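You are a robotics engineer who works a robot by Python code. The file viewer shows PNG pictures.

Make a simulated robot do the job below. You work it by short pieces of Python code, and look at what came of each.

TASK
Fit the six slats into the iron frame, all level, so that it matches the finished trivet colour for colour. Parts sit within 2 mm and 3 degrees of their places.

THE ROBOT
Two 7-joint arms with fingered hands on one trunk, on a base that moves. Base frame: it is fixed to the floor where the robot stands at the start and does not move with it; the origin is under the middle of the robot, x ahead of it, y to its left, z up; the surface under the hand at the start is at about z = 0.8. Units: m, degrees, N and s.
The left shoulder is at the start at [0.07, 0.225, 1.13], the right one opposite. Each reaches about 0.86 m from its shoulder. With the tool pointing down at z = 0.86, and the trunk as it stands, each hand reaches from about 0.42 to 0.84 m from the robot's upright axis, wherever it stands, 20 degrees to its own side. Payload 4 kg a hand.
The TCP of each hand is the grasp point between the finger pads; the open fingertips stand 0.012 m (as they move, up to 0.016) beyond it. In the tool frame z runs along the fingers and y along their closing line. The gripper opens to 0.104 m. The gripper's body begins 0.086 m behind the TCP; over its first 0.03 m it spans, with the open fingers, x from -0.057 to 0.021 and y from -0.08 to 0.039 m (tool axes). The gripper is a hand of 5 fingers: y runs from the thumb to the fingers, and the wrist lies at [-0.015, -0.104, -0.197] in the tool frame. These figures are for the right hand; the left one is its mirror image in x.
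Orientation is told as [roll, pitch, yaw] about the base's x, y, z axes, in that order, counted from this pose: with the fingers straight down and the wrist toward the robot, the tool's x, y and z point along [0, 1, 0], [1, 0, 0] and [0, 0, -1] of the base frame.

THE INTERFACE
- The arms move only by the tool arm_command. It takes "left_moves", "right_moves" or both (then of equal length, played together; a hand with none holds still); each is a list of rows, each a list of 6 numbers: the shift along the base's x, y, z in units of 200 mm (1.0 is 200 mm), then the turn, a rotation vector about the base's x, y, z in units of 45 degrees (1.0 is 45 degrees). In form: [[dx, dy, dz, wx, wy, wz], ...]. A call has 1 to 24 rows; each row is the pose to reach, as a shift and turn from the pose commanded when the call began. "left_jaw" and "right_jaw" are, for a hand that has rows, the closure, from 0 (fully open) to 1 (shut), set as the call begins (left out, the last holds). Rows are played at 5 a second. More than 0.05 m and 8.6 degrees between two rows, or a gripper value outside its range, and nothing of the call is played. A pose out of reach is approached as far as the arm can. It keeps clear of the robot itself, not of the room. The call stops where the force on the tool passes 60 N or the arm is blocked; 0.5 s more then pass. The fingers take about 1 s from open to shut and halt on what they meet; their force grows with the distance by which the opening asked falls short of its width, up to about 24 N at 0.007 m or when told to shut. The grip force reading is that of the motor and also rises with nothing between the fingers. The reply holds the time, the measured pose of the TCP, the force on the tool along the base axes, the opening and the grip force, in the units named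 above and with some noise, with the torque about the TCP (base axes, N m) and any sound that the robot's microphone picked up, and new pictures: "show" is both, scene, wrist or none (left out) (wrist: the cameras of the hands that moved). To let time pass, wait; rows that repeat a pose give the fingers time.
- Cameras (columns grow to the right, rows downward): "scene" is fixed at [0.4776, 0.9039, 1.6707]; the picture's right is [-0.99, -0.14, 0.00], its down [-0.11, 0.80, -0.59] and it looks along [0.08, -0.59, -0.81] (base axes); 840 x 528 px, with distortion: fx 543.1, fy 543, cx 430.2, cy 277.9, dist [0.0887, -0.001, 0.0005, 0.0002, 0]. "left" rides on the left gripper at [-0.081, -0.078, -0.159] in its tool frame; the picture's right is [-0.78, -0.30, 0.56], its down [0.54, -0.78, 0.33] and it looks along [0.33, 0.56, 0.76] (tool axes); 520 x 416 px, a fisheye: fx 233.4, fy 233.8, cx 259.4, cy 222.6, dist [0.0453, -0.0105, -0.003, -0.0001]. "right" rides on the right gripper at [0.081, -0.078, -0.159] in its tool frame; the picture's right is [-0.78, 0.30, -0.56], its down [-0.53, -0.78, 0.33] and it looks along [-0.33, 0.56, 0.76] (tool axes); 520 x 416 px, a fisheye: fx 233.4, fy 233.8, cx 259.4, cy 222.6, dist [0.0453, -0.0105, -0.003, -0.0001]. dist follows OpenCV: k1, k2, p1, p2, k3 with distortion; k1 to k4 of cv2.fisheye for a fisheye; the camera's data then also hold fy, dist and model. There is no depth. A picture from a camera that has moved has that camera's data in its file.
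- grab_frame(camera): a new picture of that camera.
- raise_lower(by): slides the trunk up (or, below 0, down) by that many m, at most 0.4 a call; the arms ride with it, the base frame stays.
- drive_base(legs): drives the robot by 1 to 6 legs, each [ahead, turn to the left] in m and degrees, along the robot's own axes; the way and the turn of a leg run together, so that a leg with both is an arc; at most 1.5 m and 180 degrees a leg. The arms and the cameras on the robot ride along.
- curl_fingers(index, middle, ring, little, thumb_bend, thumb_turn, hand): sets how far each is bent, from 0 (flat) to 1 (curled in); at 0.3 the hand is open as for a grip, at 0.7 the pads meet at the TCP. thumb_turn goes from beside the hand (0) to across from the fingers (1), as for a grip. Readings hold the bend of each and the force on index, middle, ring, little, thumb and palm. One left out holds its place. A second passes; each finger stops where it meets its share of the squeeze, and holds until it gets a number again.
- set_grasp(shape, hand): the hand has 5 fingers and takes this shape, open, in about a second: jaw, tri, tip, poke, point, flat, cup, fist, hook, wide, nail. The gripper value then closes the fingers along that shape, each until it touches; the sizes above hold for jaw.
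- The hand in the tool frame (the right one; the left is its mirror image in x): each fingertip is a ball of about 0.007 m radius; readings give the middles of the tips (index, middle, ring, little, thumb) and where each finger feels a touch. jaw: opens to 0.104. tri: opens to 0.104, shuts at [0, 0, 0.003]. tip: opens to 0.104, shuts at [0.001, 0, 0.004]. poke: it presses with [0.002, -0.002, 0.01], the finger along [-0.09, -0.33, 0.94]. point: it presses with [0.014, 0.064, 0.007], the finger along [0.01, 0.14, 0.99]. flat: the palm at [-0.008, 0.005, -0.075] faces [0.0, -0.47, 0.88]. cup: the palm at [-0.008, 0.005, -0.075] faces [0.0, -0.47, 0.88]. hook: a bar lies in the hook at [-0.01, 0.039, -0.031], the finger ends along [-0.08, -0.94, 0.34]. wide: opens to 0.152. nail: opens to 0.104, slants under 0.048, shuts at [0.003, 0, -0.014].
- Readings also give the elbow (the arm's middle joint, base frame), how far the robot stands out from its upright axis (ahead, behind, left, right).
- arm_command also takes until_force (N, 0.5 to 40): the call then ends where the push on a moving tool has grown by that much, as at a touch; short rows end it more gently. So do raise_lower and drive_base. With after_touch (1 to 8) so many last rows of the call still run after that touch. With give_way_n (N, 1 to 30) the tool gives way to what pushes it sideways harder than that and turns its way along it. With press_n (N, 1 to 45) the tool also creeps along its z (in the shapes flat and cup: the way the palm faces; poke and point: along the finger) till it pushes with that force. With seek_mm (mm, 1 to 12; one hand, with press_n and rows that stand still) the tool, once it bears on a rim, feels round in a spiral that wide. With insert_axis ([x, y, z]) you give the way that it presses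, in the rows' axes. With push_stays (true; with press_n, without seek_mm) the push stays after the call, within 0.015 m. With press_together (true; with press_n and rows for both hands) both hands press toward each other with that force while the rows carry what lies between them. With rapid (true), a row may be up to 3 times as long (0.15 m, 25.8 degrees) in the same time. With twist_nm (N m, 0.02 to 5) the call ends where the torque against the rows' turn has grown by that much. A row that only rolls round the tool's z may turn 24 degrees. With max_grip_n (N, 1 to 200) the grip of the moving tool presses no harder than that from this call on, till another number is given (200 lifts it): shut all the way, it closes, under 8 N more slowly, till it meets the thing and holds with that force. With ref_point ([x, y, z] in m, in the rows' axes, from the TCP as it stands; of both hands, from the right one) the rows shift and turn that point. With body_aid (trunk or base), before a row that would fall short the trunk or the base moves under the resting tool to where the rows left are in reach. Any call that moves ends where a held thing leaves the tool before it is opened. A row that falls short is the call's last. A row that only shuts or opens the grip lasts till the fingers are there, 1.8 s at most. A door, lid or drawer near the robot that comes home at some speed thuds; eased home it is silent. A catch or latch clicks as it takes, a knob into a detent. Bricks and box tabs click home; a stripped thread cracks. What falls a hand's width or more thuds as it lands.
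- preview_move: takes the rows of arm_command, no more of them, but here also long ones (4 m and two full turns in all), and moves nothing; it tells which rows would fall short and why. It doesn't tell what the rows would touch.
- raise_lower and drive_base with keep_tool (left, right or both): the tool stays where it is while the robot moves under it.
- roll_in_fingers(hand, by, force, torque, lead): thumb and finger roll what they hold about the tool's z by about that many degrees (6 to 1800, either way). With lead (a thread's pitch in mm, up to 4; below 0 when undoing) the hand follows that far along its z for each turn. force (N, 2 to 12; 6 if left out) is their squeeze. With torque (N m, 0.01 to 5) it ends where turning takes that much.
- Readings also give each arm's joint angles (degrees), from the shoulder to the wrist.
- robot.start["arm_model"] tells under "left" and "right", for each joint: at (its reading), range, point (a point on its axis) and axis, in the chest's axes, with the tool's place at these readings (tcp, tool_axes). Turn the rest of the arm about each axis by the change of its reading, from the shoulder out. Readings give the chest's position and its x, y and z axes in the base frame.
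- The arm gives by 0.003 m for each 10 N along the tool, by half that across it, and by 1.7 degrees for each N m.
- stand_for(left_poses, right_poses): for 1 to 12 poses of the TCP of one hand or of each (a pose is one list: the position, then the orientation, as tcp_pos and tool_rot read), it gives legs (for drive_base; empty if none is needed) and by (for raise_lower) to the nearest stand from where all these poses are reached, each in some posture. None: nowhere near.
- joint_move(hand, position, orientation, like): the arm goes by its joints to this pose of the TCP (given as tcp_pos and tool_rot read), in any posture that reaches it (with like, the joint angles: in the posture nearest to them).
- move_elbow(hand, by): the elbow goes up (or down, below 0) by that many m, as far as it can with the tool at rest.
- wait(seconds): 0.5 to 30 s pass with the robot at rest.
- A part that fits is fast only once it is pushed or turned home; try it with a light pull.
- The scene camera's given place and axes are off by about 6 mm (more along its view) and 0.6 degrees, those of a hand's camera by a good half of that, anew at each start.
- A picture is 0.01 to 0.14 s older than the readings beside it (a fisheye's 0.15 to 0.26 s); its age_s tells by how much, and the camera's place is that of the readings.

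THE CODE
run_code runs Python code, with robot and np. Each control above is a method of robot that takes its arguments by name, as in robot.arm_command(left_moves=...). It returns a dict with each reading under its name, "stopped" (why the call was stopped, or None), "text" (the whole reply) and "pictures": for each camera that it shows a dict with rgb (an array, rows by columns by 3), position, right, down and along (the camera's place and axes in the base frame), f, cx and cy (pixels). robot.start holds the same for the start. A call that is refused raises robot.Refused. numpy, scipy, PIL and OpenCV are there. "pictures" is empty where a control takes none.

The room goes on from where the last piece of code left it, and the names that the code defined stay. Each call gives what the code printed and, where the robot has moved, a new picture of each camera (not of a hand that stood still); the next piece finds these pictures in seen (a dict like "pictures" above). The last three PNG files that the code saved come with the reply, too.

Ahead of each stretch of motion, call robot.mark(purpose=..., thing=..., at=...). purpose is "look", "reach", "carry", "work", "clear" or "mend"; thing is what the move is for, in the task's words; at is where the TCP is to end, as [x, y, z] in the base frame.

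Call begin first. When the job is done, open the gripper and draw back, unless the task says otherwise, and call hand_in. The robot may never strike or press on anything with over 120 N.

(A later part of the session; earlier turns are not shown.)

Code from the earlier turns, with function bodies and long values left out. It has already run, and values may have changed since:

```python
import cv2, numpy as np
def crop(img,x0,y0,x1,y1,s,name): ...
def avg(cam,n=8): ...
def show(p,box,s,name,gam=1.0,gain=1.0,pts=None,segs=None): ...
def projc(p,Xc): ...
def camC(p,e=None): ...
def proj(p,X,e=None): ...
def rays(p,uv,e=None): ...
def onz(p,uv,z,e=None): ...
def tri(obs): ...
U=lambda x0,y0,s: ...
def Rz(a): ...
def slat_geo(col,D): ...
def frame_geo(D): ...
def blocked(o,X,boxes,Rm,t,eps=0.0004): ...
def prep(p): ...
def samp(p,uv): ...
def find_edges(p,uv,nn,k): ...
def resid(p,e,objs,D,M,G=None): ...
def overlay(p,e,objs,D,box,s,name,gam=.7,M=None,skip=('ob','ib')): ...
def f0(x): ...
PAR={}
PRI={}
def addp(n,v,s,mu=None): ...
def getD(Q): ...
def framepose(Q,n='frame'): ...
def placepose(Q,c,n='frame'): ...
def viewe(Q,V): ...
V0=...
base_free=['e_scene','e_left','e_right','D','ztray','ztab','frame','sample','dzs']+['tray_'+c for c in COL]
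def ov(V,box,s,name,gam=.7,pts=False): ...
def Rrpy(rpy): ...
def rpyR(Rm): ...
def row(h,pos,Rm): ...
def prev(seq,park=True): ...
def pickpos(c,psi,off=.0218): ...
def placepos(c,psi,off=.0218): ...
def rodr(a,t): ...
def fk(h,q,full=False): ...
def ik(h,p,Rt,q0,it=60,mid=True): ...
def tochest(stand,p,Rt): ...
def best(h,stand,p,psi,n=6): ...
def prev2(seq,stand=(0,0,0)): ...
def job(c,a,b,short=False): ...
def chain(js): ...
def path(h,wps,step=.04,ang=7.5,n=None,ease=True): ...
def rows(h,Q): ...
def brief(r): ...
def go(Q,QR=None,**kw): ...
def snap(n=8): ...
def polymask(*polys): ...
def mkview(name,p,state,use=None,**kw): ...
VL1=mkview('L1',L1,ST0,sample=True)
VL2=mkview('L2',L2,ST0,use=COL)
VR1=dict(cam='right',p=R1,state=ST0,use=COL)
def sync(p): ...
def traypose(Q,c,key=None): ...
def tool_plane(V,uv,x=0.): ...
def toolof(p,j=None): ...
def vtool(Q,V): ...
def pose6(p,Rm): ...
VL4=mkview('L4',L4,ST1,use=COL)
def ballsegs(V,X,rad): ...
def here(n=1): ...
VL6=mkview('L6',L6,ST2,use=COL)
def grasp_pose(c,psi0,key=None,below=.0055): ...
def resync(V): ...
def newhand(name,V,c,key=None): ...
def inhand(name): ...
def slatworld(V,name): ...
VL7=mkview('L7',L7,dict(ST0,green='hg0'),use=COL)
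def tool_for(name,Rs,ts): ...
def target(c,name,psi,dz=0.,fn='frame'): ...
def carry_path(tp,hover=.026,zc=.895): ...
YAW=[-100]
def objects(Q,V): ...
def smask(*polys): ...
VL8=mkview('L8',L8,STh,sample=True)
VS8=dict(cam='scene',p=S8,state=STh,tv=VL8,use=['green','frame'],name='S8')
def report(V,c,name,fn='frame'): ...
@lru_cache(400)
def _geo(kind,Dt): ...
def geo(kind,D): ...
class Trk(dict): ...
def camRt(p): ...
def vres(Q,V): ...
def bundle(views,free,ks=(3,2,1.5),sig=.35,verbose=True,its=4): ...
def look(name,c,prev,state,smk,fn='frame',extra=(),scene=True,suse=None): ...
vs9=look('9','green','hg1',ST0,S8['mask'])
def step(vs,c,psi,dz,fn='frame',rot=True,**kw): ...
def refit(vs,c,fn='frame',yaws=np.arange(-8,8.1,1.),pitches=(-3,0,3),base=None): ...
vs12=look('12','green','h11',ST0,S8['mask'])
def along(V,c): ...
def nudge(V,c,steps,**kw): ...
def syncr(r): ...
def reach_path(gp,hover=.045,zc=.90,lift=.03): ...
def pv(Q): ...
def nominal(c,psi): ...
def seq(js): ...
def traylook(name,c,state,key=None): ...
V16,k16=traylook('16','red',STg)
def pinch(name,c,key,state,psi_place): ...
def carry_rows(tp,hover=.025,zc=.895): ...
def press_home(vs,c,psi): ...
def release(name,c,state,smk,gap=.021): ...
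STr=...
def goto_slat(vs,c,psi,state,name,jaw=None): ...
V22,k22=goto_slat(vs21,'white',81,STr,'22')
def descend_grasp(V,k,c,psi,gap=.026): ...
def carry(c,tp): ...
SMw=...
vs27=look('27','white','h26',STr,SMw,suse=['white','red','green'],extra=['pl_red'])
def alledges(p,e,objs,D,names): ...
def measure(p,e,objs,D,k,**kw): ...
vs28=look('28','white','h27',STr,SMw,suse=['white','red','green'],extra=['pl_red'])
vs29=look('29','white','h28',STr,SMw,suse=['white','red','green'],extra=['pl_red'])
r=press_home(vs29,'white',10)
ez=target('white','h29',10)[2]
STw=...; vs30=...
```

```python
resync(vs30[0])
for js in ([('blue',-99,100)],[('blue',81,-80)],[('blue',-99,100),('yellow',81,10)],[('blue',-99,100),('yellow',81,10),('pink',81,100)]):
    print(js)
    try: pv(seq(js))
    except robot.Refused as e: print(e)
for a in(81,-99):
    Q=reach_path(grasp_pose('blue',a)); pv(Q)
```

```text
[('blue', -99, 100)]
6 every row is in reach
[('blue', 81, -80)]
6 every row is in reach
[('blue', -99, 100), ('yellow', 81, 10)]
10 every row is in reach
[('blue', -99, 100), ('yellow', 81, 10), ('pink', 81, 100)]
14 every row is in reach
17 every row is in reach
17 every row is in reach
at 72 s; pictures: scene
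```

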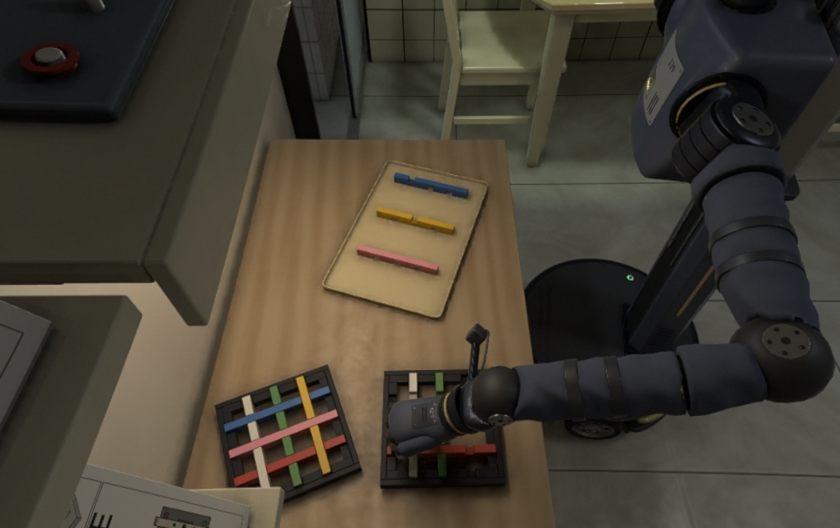

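```python
V31,k31=goto_slat(vs30,'blue',-99,STw,'31')
ov(V31,(200,110,480,416),3.5,'a.png',.55)
```

```text
18 every row is in reach
stopped=None; t=76.4; tcp_pos=[0.6299, 0.0488, 0.8514]; tool_rot=[-0.2, -4.2, -98.7]; ft_force=[0.5, -0.4, -0.1]; torque=[0.02, 0.0, -0.01]; finger_gap=0.0168; gripper_force=0.1; finger forces=[0.0, 0.0, 0.1, 0.1, 0.1, 0.0]; joint angles=[87.8, 30.8, -103.0, 79.9, 129.4, -53.3, -66.9]; elbow=[0.4516, 0.3751, 1.1184]; chest position=[0.0881, 0.0002, 1.1307]
  tips [-0.0005, 0.0182, 0.0052] [0.0008, -0.0181, 0.0031]
  extra {"left joints allow a turn about the tool's z of": [120.0, -40.0]}
stopped=None; t=76.9; tcp_pos=[0.6302, 0.0492, 0.8506]; tool_rot=[-0.3, -4.3, -98.6]; ft_force=[1.1, 0.4, 0.7]; torque=[0.02, 0.03, 0.04]; finger_gap=0.0168; gripper_force=0.0; finger forces=[0.1, 0.1, 0.0, 0.0, 0.0, 0.0]; joint angles=[89.5, 30.5, -105.4, 80.0, 131.7, -52.2, -67.9]; elbow=[0.4524, 0.379, 1.1225]; chest position=[0.0902, 0.0005, 1.1304]
  tips [-0.0005, 0.0182, 0.0052] [0.0008, -0.0181, 0.0031]
  extra {'left_mean force': [-0.08, 0.04, 0.04], 'right_mean force': [0.28, 0.03, 0.43]}
cam-tool [630.54  48.   851.31] [ -0.29  -4.19 -98.59]  cmd [631.37  46.18 852.13] [ -0.    -4.   -98.56] std [0. 0. 0.]
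t31 [ 609.97   49.56 -149.78] +- [0.27 0.27 2.66]
31 238 med 0.09 [ 0.75 -0.04 -0.18 -1.12  1.04 -1.6 ]
shift [-0.03 -0.34 -0.02]
at 77 s; pictures: scene, left, a.png
```

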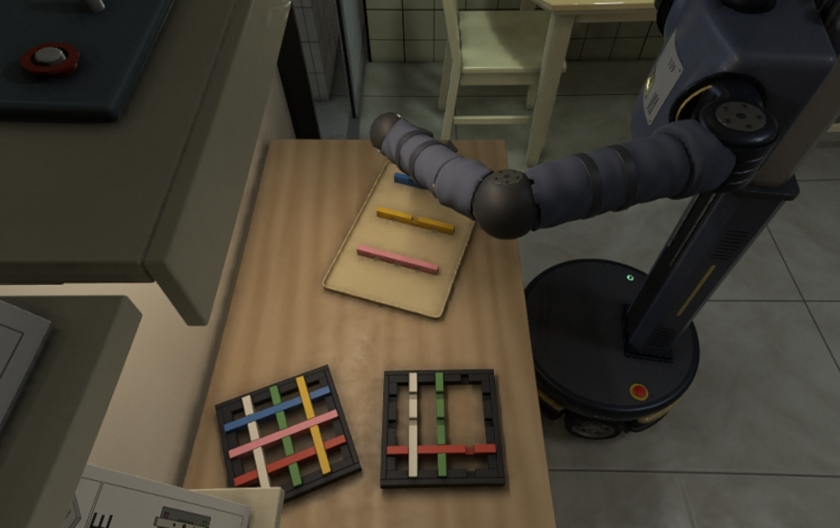

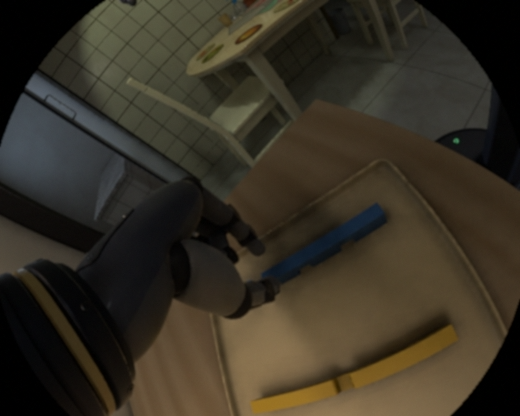

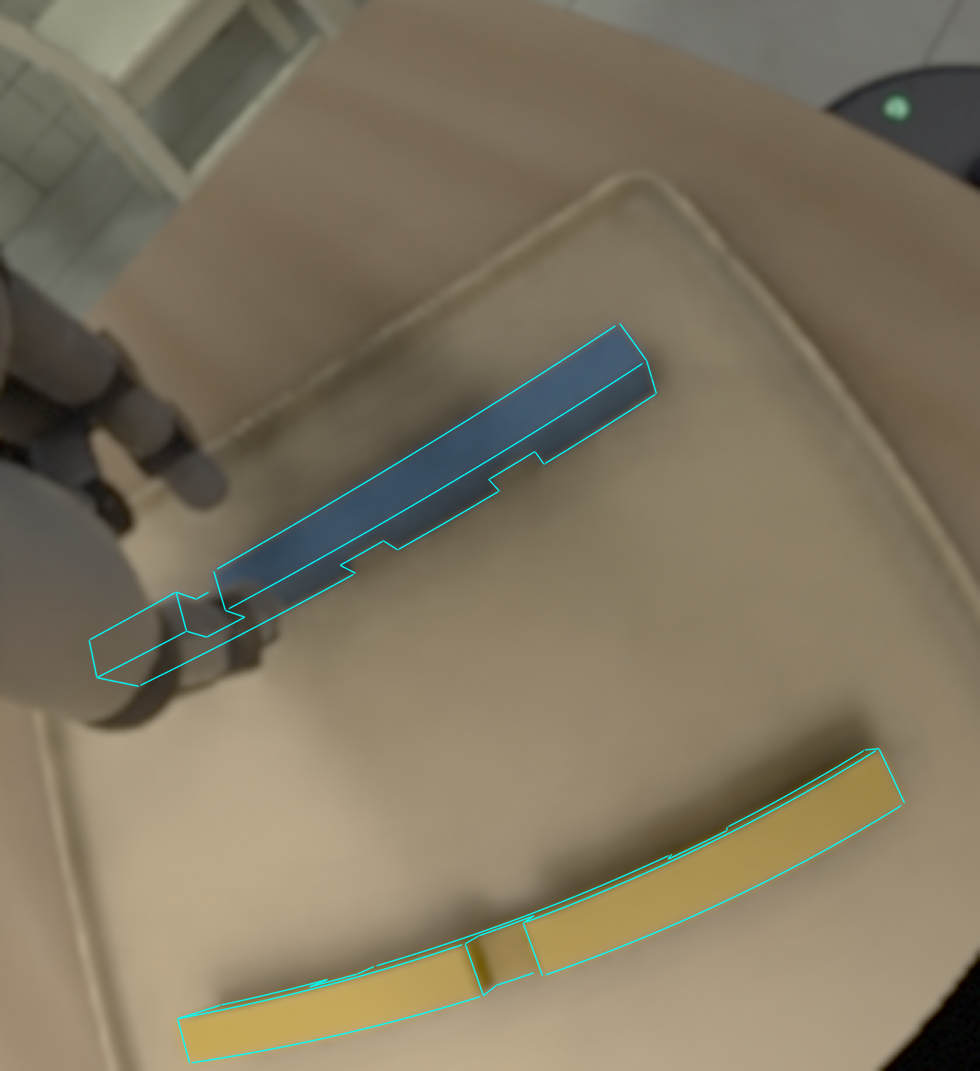

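```python
Sp=avg('scene',10); Sp['mask']=smask([[360,100],[840,100],[840,245],[480,245],[400,180],[360,160]])
VS31=dict(cam='scene',p=Sp,state=STw,use=['frame','green','red','white'],name='S31')
VA=V0+[VL1,VR1,VL2,VL4,VL6,VL7,VL8,VS8]+vs9+vs12+[V16,V22,V31]+vs30+[VS31]
FREE=base_free+['jL1','jL2','jL4','jL6','jL7','jL8','g2','g3','hg0','hg1','j9','h9','j12','h12','j16','t16','j22','t22','j31','t31','j30','pl_green','pl_red','pl_white']
for n in('pl_green','pl_red','pl_white'): PRI[n]=(np.zeros(6),np.array([.0005,.0005,.0002,.005,.001,.005]))
PRI['dzs']=(np.zeros(1),np.array([.001]))
bundle(VA,FREE,ks=(1.5,1.2,1.2),verbose=False)
for n in['e_left','e_scene','D','ztab','ztray','frame','dzs','pl_green','pl_red','pl_white']: print(n,np.round(PAR[n]*1000,2))
ov(VS31,(370,355,520,500),7,'b.png',.55)
r=descend_grasp(V31,k31,'blue',-99)
```

```text
e_left [-1.11  0.45  3.1  -0.99  2.64 -2.28]
e_scene [  2.12   2.63   5.2   -6.65 -11.23 -18.17]
D [167.1   12.04  18.77  43.75  13.6   92.98  71.77  84.75  14.1   14.47   3.08]
ztab [807.71]
ztray [809.09]
frame [509.6  578.97 179.18]
dzs [1.98]
pl_green [-0.1   0.22 -0.17 -1.43  0.05 -2.27]
pl_red [ 0.26  0.57 -0.03  0.24  0.01 -1.34]
pl_white [ 0.06  0.17 -0.06 -6.57 -0.13  0.43]
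move [  1.22  -2.91 -24.5    0.36   0.13  -0.12]
stopped=None; t=78.3; tcp_pos=[0.632, 0.0464, 0.8263]; tool_rot=[0.3, -4.1, -98.5]; ft_force=[-0.3, -0.1, -1.3]; torque=[-0.02, -0.03, 0.0]; finger_gap=0.0207; gripper_force=0.2; finger forces=[0.1, 0.0, 0.0, 0.0, 0.1, 0.1]; joint angles=[86.5, 29.6, -105.2, 78.3, 130.3, -50.8, -69.4]; elbow=[0.4538, 0.3721, 1.1074]; chest position=[0.09, 0.0007, 1.1301]
  tips [-0.0001, 0.0184, 0.0046] [-0.0005, -0.0204, 0.0035]
  extra {"left joints allow a turn about the tool's z of": [120.0, -40.0]}
at 78 s; pictures: scene, left, b.png
```

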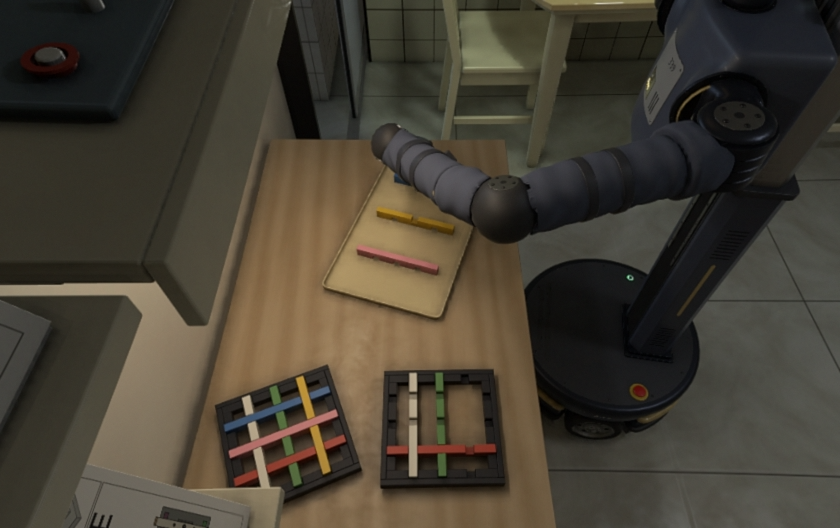

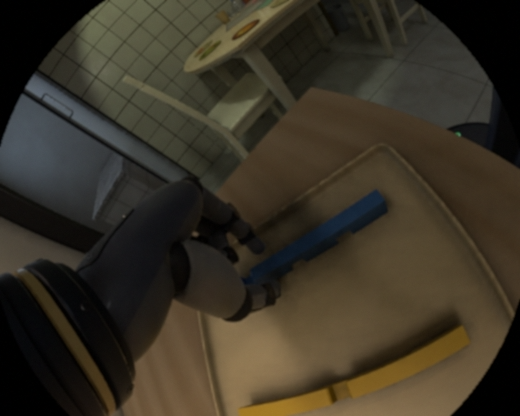

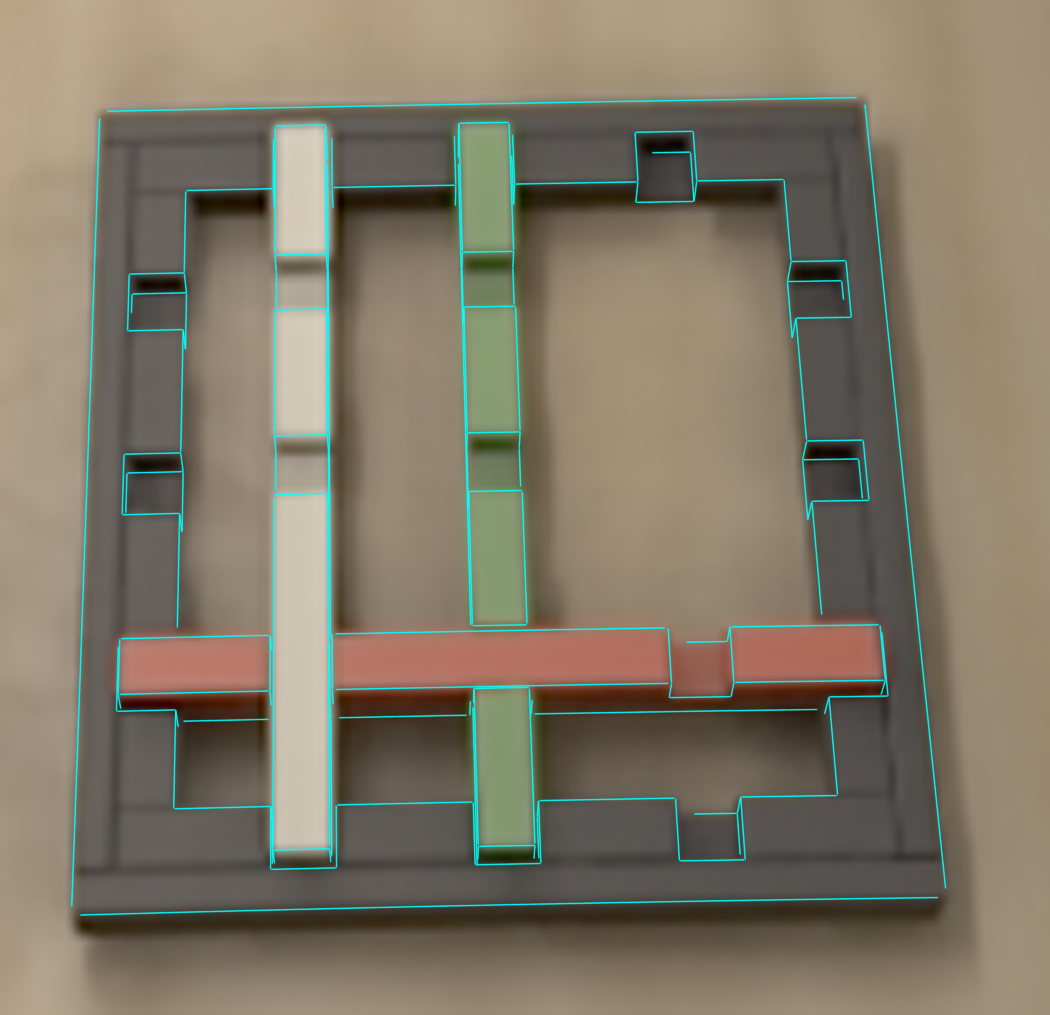

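```python
V32,tp=pinch('32','blue',k31,STw,100)
ov(V32,(220,130,440,350),4,'a.png',.55)
Q=carry_rows(tp); print(len(Q)); print(Q[[0,1,2,3,10,-3,-2,-1]])
pv(Q[[1,3,6,9,12,15,18,21,24,-2,-1]])
```

```text
stopped=None; t=79.6; tcp_pos=[0.6319, 0.0461, 0.8266]; tool_rot=[0.3, -4.1, -98.5]; ft_force=[-1.1, 0.0, 0.0]; torque=[0.0, -0.02, 0.02]; finger_gap=0.0082; gripper_force=12.6; finger forces=[11.6, 0.1, 0.0, 0.1, 11.6, 0.1]; joint angles=[86.5, 29.6, -105.2, 78.4, 130.3, -50.8, -69.4]; elbow=[0.4538, 0.3721, 1.1074]; chest position=[0.0899, 0.0006, 1.1301]
  tips [-0.0009, 0.0088, 0.0038] [-0.0007, -0.0129, 0.0024]
  extra {'left_mean force': [-0.04, 0.0, 0.13], 'left_touch': [[-0.0008, 0.0053, 0.0038], None, None, None, [0.0001, -0.0072, 0.0028]], 'right_mean force': [0.05, 0.23, -0.09], "left joints allow a turn about the tool's z of": [120.0, -40.0]}
cam-tool [632.13  46.24 827.19] [  0.2   -4.11 -98.76]  cmd [631.14  45.73 826.7 ] [  0.    -4.   -98.64] std [0. 0. 0.]
h32 [-22.54  -2.61  16.99 -10.69  24.69  15.69] +- [ 0.18  0.34  0.77  8.03 19.08  8.42]
32 232 med 0.08 [-0.36 -0.72 -0.41 -1.29 -1.3  -1.42]
slat [0.6101 0.0508 0.8108] [-0.612  -1.5037 -9.2981] tray [0.6098 0.0495 0.8091] -8.638748003000382
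place [  0.4946   0.5331   0.8294  -1.2712  -3.4928 101.0431]
29
[[  0.6321   0.046    0.838    0.228   -4.1237 -98.629 ]
 [  0.6321   0.046    0.8522   0.228   -4.1237 -98.629 ]
 [  0.6283   0.0595   0.8712   0.1864  -4.1062 -93.0915]
 [  0.623    0.0782   0.8779   0.129   -4.0821 -85.4484]
 [  0.5862   0.2087   0.8927  -0.2727  -3.913  -31.9467]
 [  0.502    0.507    0.8773  -1.1908  -3.5266  90.3428]
 [  0.4967   0.5257   0.8611  -1.2482  -3.5025  97.9859]
 [  0.4946   0.5331   0.8544  -1.2712  -3.4928 101.0431]]
11 every row is in reach
at 80 s; pictures: scene, left, a.png
```

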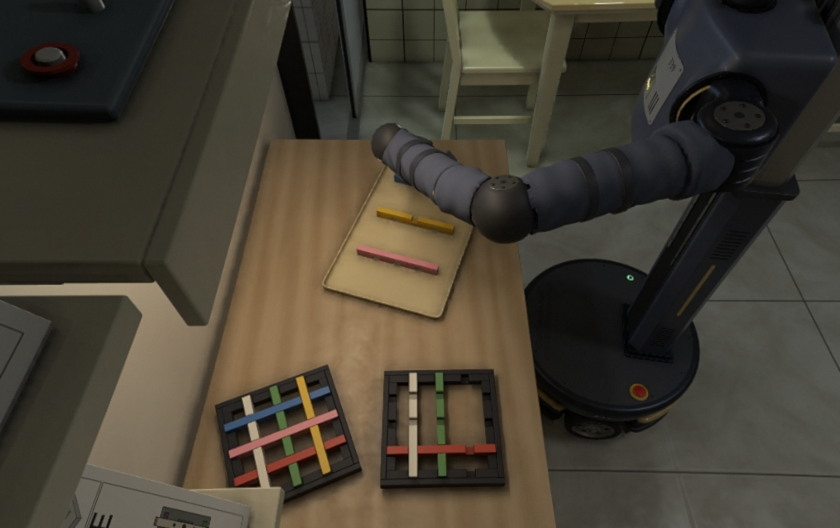

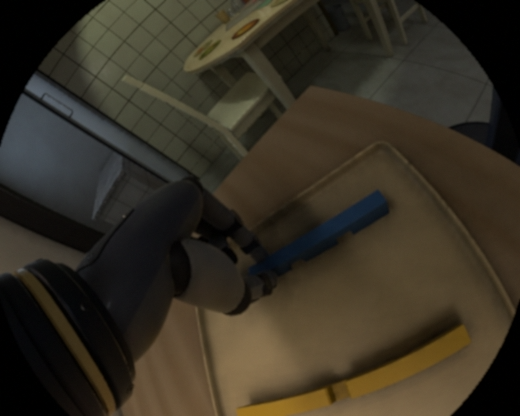

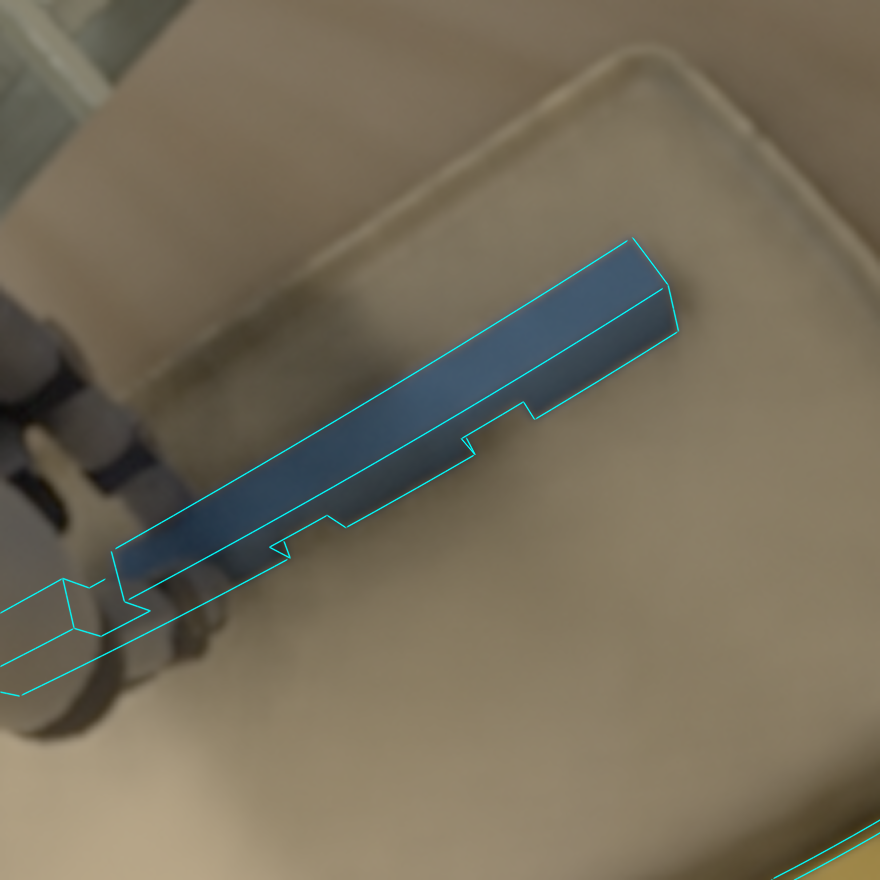

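```python
robot.mark(purpose='carry',thing='blue slat',at=[float(v) for v in tp[:3]])
r=go(Q[:6])
if r['stopped'] is None and min(r['left_finger forces'][0],r['left_finger forces'][4])>8:
    r=go(Q[6:]); YAW[0]=Q[-1,5]
    r=robot.wait(seconds=.5); brief(r)
Sp=avg('scene',8); show(Sp,(350,330,530,510),6,'b.png',gam=.55)
```

```text
stopped=None; t=81.3; tcp_pos=[0.6124, 0.1145, 0.8843]; tool_rot=[0.0, -3.8, -70.1]; ft_force=[0.5, 0.4, -0.6]; torque=[0.04, -0.03, 0.0]; finger_gap=0.0081; gripper_force=11.7; finger forces=[11.3, 0.0, 0.1, 0.0, 11.5, 0.0]; joint angles=[104.7, 46.1, -119.4, 102.8, 117.7, -32.0, -31.5]; elbow=[0.3959, 0.453, 1.177]; chest position=[0.0898, 0.0, 1.1271]
  tips [-0.0009, 0.0088, 0.0038] [-0.0007, -0.0129, 0.0024]
  extra {'left_touch': [[-0.0012, 0.0047, 0.0042], None, None, None, [0.0, -0.0068, 0.0027]], "left joints allow a turn about the tool's z of": [160.0, -10.0]}
stopped=None; t=86.3; tcp_pos=[0.4937, 0.5323, 0.8532]; tool_rot=[-1.3, -3.6, 100.9]; ft_force=[0.3, -0.1, -0.5]; torque=[0.01, 0.0, 0.02]; finger_gap=0.0081; gripper_force=11.8; finger forces=[11.1, 0.0, 0.1, 0.0, 11.1, 0.0]; joint angles=[102.4, 80.5, -119.9, 110.9, 55.1, -100.0, 133.9]; elbow=[0.2327, 0.5482, 1.1355]; chest position=[0.0887, -0.0014, 1.1302]
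  tips [-0.0009, 0.0088, 0.0038] [0.0001, -0.0121, 0.0034]
  extra {'left_touch': [[-0.0007, 0.0049, 0.0025], None, None, None, [-0.0001, -0.007, 0.0024]], "left joints allow a turn about the tool's z of": [280.0, -50.0]}
stopped=None; t=86.8; tcp_pos=[0.4944, 0.5319, 0.8535]; tool_rot=[-1.3, -3.6, 101.0]; ft_force=[-0.1, -0.9, 0.0]; torque=[0.01, -0.03, 0.03]; finger_gap=0.0081; gripper_force=12.1; finger forces=[11.1, 0.1, 0.0, 0.1, 11.0, 0.1]; joint angles=[102.5, 80.5, -119.8, 110.9, 55.2, -100.1, 133.8]; elbow=[0.2327, 0.5482, 1.1355]; chest position=[0.0887, -0.0013, 1.1302]
  tips [-0.0009, 0.0088, 0.0038] [0.0001, -0.0121, 0.0034]
  extra {'left_mean force': [0.39, 0.08, -0.35], 'left_touch': [[-0.0005, 0.0055, 0.0039], None, None, None, [-0.0005, -0.0075, 0.0029]], 'right_mean force': [0.04, -0.02, -0.07]}
at 87 s; pictures: scene, left, b.png
```

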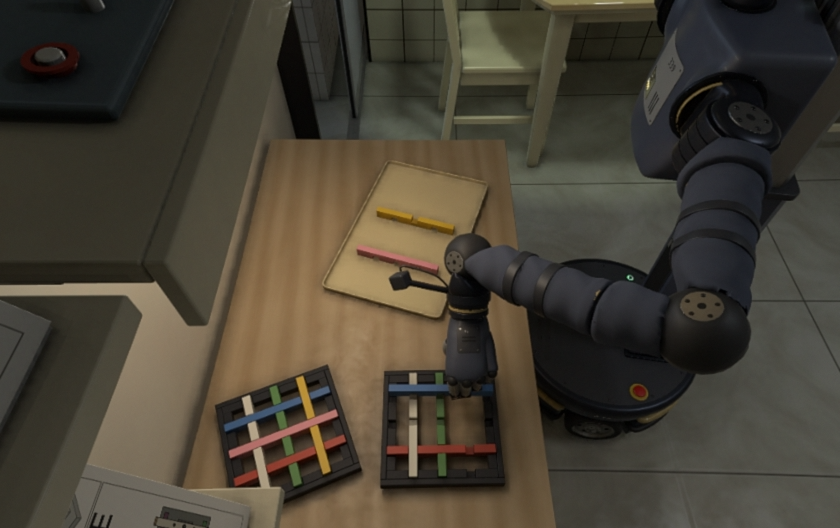

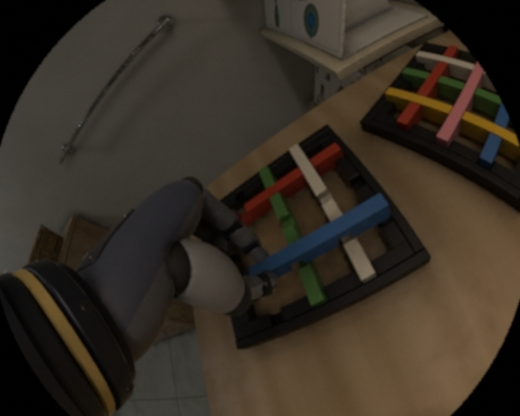

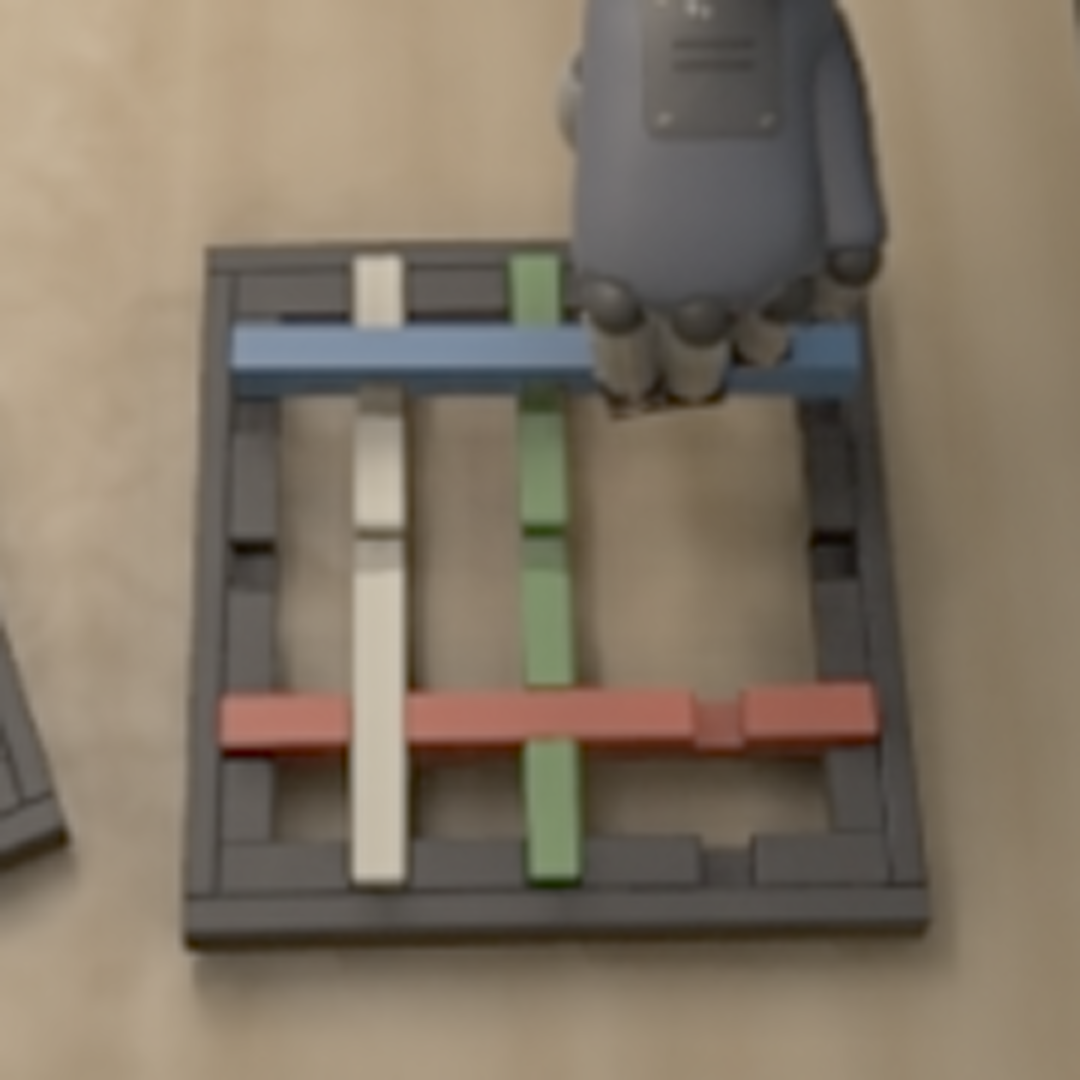

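```python
SMb=smask([[444,290],[494,290],[500,365],[498,381],[492,384],[484,386],[483,393],[474,395],[473,402],[449,403],[445,386],[441,350]])
vs33=look('33','blue','h32',STw,SMb,suse=['blue','red','green','white'])
refit(vs33,'blue',yaws=[-3,-2,-1,0,1,2,3],pitches=(-1.5,0,1.5),base='h32')
ov(vs33[0],(220,115,450,355),4.5,'a.png',.55); ov(vs33[1],(370,355,520,500),7,'b.png',.55)
```

```text
cam-tool [493.97 532.05 853.84] [ -1.29  -3.41 100.81]  cmd [494.6  533.11 854.38] [ -1.27  -3.49 101.04] std [0. 0. 0.]
h33 [-22.22  -3.48  16.79  -1.13   7.26  22.06] +- [0.17 0.15 0.24 6.54 4.93 2.25]
33 821 med 0.17 [ 0.35 -0.02  0.55  1.58 -3.23 -0.88]
S33 203 med 0.11 
slat in place axes: mid [ 1.36  1.18 24.38] ends [array([-82.16,   3.24,  23.56]), array([84.88, -0.87, 25.21])] rot [-0.18 -0.57 -1.41]
(np.float64(236.96620749005638), 2, 0)
h33 [-22.22  -3.5   16.77  -0.49   7.26 -12.82] +- [0.17 0.15 0.24 6.6  4.97 2.26]
33 820 med 0.17 [ 0.36 -0.02  0.55  1.59 -3.24 -0.88]
S33 203 med 0.11 
slat in place axes: mid [ 1.37  1.2  24.39] ends [array([-82.15,   3.26,  23.57]), array([84.89, -0.86, 25.22])] rot [-0.13 -0.57 -1.41]
at 87 s; pictures: a.png, b.png
```

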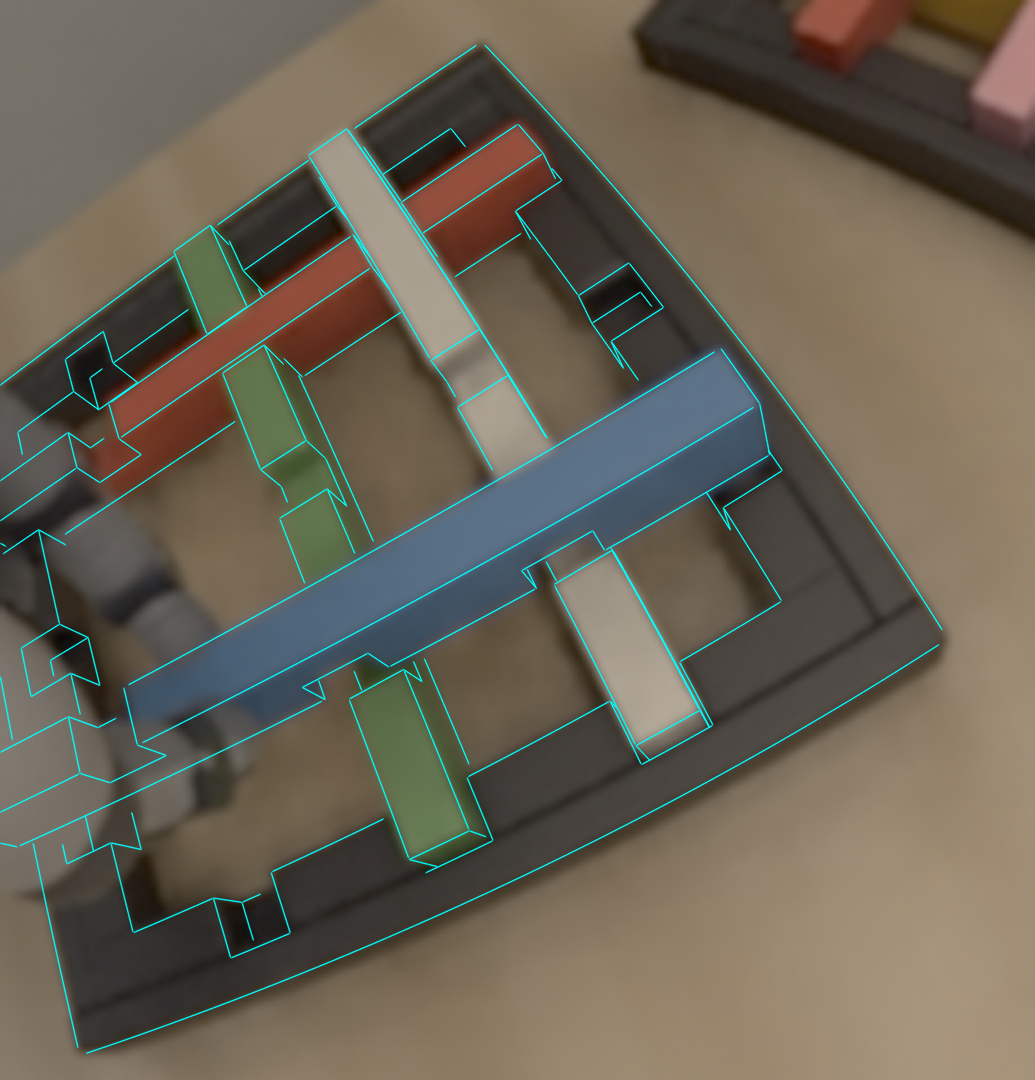

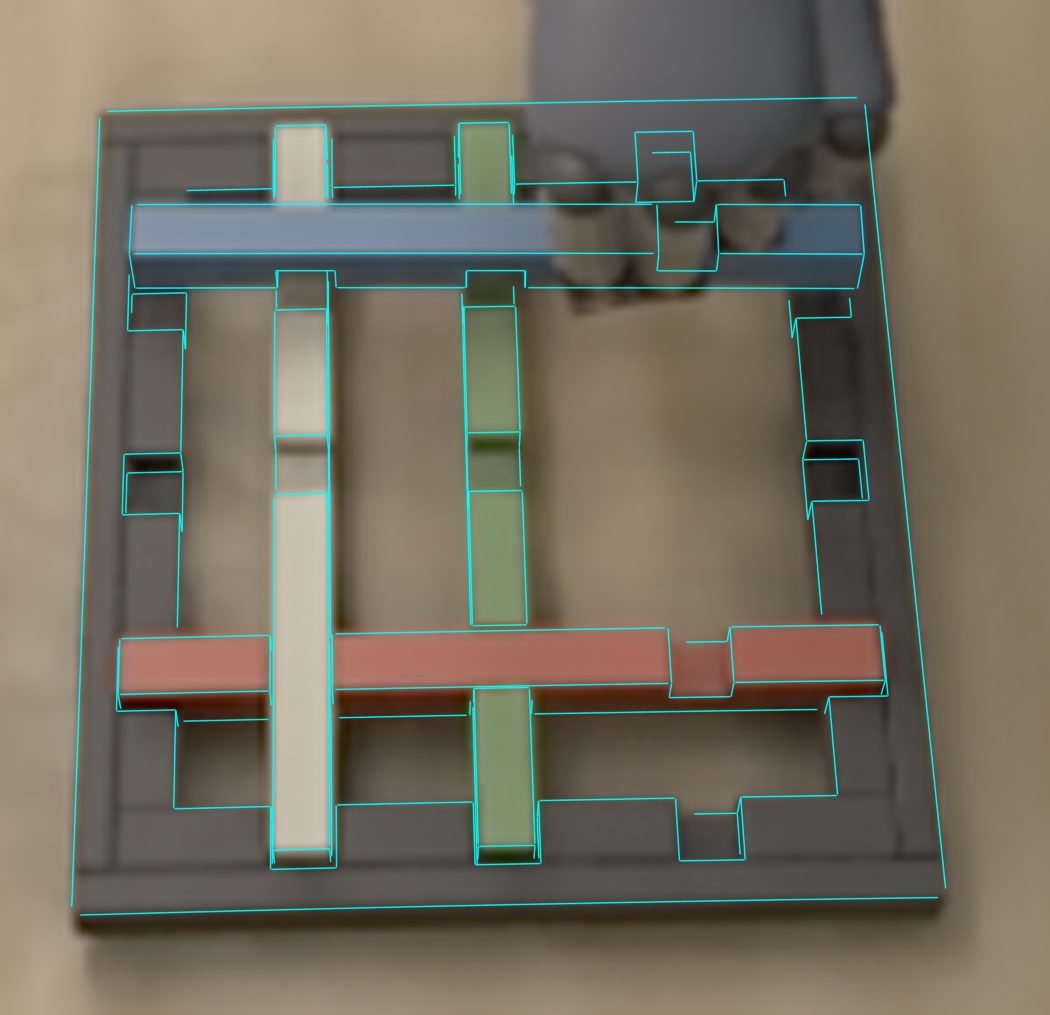

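```python
r=step(vs33,'blue',100,.0208,prof=((.6,.4),(1,1)))
r=robot.wait(seconds=.5); brief(r)
SMb=smask([[444,290],[494,290],[501,365],[499,384],[492,387],[485,389],[484,396],[475,398],[474,405],[449,406],[445,389],[441,350]])
vs34=look('34','blue','h33',STw,SMb,suse=['blue','red','green','white'])
```

```text
move [ 1.01  0.88 -3.82 -0.56  0.15  1.45]
stopped=None; t=87.4; tcp_pos=[0.496, 0.5326, 0.8485]; tool_rot=[-1.8, -3.1, 102.3]; ft_force=[0.2, 0.0, -0.5]; torque=[-0.01, 0.02, -0.03]; finger_gap=0.0079; gripper_force=11.7; finger forces=[10.8, 0.1, 0.0, 0.0, 10.8, 0.0]; joint angles=[101.8, 79.9, -119.8, 110.0, 55.7, -99.5, 135.3]; elbow=[0.235, 0.5454, 1.1359]; chest position=[0.0888, -0.0013, 1.1302]
  tips [-0.0009, 0.0088, 0.0038] [-0.0004, -0.0136, 0.003]
  extra {'left_touch': [[-0.0008, 0.004, 0.0041], None, None, None, [-0.0006, -0.0072, 0.0036]], "left joints allow a turn about the tool's z of": [280.0, -50.0]}
stopped=None; t=87.9; tcp_pos=[0.4959, 0.5325, 0.8485]; tool_rot=[-1.8, -3.1, 102.3]; ft_force=[1.2, 0.5, -0.9]; torque=[0.0, 0.01, -0.01]; finger_gap=0.0079; gripper_force=11.9; finger forces=[10.8, 0.0, 0.0, 0.0, 10.8, 0.0]; joint angles=[101.8, 79.9, -119.8, 110.0, 55.7, -99.5, 135.3]; elbow=[0.235, 0.5454, 1.1359]; chest position=[0.0888, -0.0013, 1.1302]
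  tips [-0.0009, 0.0088, 0.0038] [-0.0004, -0.0136, 0.003]
  extra {'left_mean force': [-0.35, 0.1, -0.17], 'left_touch': [[-0.0012, 0.0039, 0.0037], None, None, None, [0.0003, -0.0079, 0.0029]], 'right_mean force': [-0.32, -0.28, -0.29]}
cam-tool [496.21 533.1  849.38] [ -1.83  -3.12 102.12]  cmd [494.66 533.55 849.82] [ -1.76  -3.44 102.31] std [0. 0. 0.]
h34 [-22.53  -3.08  17.    -2.29   1.16 -22.27] +- [0.19 0.16 0.26 6.51 5.04 2.33]
34 744 med 0.18 [-0.02  0.31  0.11  0.87 -4.39 -0.52]
S34 198 med 0.11 
slat in place axes: mid [-0.93  0.17 20.43] ends [array([-84.46,  -1.55,  20.31]), array([82.6 ,  1.89, 20.56])] rot [ 0.05 -0.09  1.18]
at 88 s; pictures: scene, left
```

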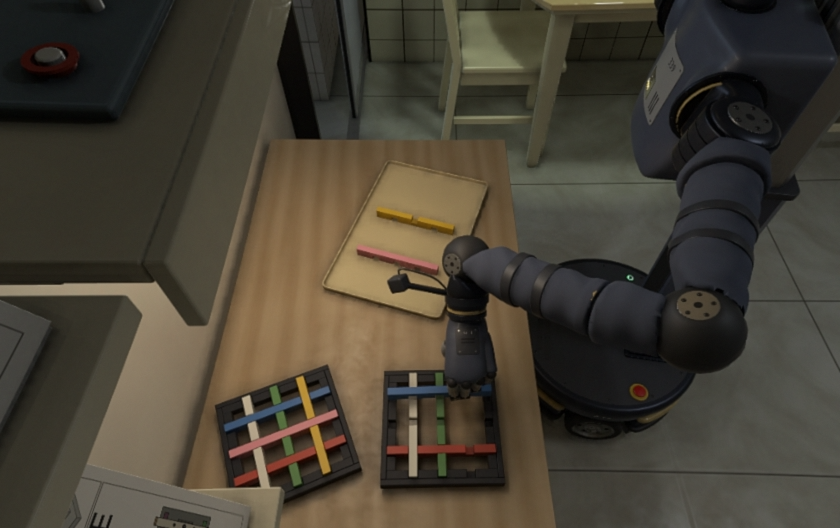

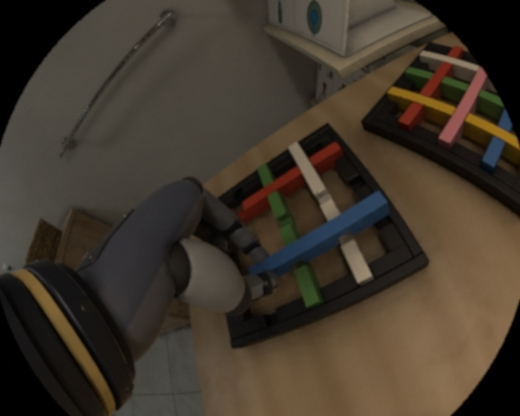

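```python
r=step(vs34,'blue',100,.0155,prof=((.9,0),(.9,.4),(.9,1)),until_force=2.0)
if r['stopped']: syncr(r)
r=robot.wait(seconds=.5); brief(r)
vs35=look('35','blue','h34',STw,SMb,suse=['blue','red','green','white'])
refit(vs35,'blue',yaws=[-2,-1,0,1,2],pitches=(-3,-1.5,0,1.5),base='h34')
ov(vs35[0],(220,115,450,355),4,'a.png',.55); ov(vs35[1],(370,355,520,500),6,'b.png',.55)
```

```text
move [-1.02  0.45 -4.97 -0.09 -0.05 -1.17]
stopped=None; t=89.0; tcp_pos=[0.4939, 0.5337, 0.8458]; tool_rot=[-1.7, -3.1, 101.5]; ft_force=[-0.9, 0.6, -0.6]; torque=[0.02, 0.06, 0.0]; finger_gap=0.0079; gripper_force=12.0; finger forces=[10.8, 0.1, 0.0, 0.0, 10.8, 0.1]; joint angles=[101.3, 80.1, -120.0, 110.3, 55.0, -98.7, 135.1]; elbow=[0.2319, 0.5466, 1.1344]; chest position=[0.0887, -0.0013, 1.1302]
  tips [-0.0009, 0.0088, 0.0038] [-0.0004, -0.0136, 0.003]
  extra {'left_touch': [[-0.0013, 0.0041, 0.0043], None, None, None, [-0.0005, -0.0088, 0.0036]], "left joints allow a turn about the tool's z of": [280.0, -50.0]}
stopped=None; t=89.5; tcp_pos=[0.4939, 0.5337, 0.8457]; tool_rot=[-1.7, -3.1, 101.5]; ft_force=[-0.5, -0.7, 0.0]; torque=[0.0, -0.02, 0.04]; finger_gap=0.0079; gripper_force=12.5; finger forces=[10.8, 0.1, 0.1, 0.0, 10.8, 0.0]; joint angles=[101.3, 80.1, -120.0, 110.3, 55.0, -98.7, 135.1]; elbow=[0.2319, 0.5466, 1.1344]; chest position=[0.0887, -0.0013, 1.1302]
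  tips [-0.0009, 0.0088, 0.0038] [-0.0004, -0.0136, 0.003]
  extra {'left_mean force': [-0.27, 0.45, -0.21], 'left_touch': [[-0.0012, 0.0041, 0.0038], None, None, None, [-0.0005, -0.0072, 0.0027]], 'right_mean force': [-0.15, -0.3, 0.2]}
cam-tool [494.96 532.36 845.29] [ -1.66  -3.17 101.42]  cmd [494.47 533.55 844.71] [ -1.75  -3.34 101.15] std [0. 0. 0.]
h35 [-22.64  -2.94  17.2   -1.69  -3.98   1.36] +- [0.17 0.16 0.26 6.42 5.04 2.32]
35 824 med 0.18 [ 0.17  0.19  0.52  2.23 -2.49  0.68]
S35 190 med 0.1 
slat in place axes: mid [-0.08  0.41 15.63] ends [array([-83.62,   0.02,  15.67]), array([83.47,  0.8 , 15.6 ])] rot [-0.09  0.03  0.27]
(np.float64(242.78753945809612), 0, 0)
h35 [-22.64  -2.94  17.2   -1.73  -4.05   1.38] +- [0.17 0.16 0.26 6.48 5.08 2.33]
35 824 med 0.18 [ 0.17  0.19  0.52  2.23 -2.5   0.68]
S35 190 med 0.1 
slat in place axes: mid [-0.08  0.41 15.63] ends [array([-83.62,   0.02,  15.68]), array([83.47,  0.8 , 15.59])] rot [-0.09  0.03  0.26]
at 89 s; pictures: scene, left, a.png, b.png
```

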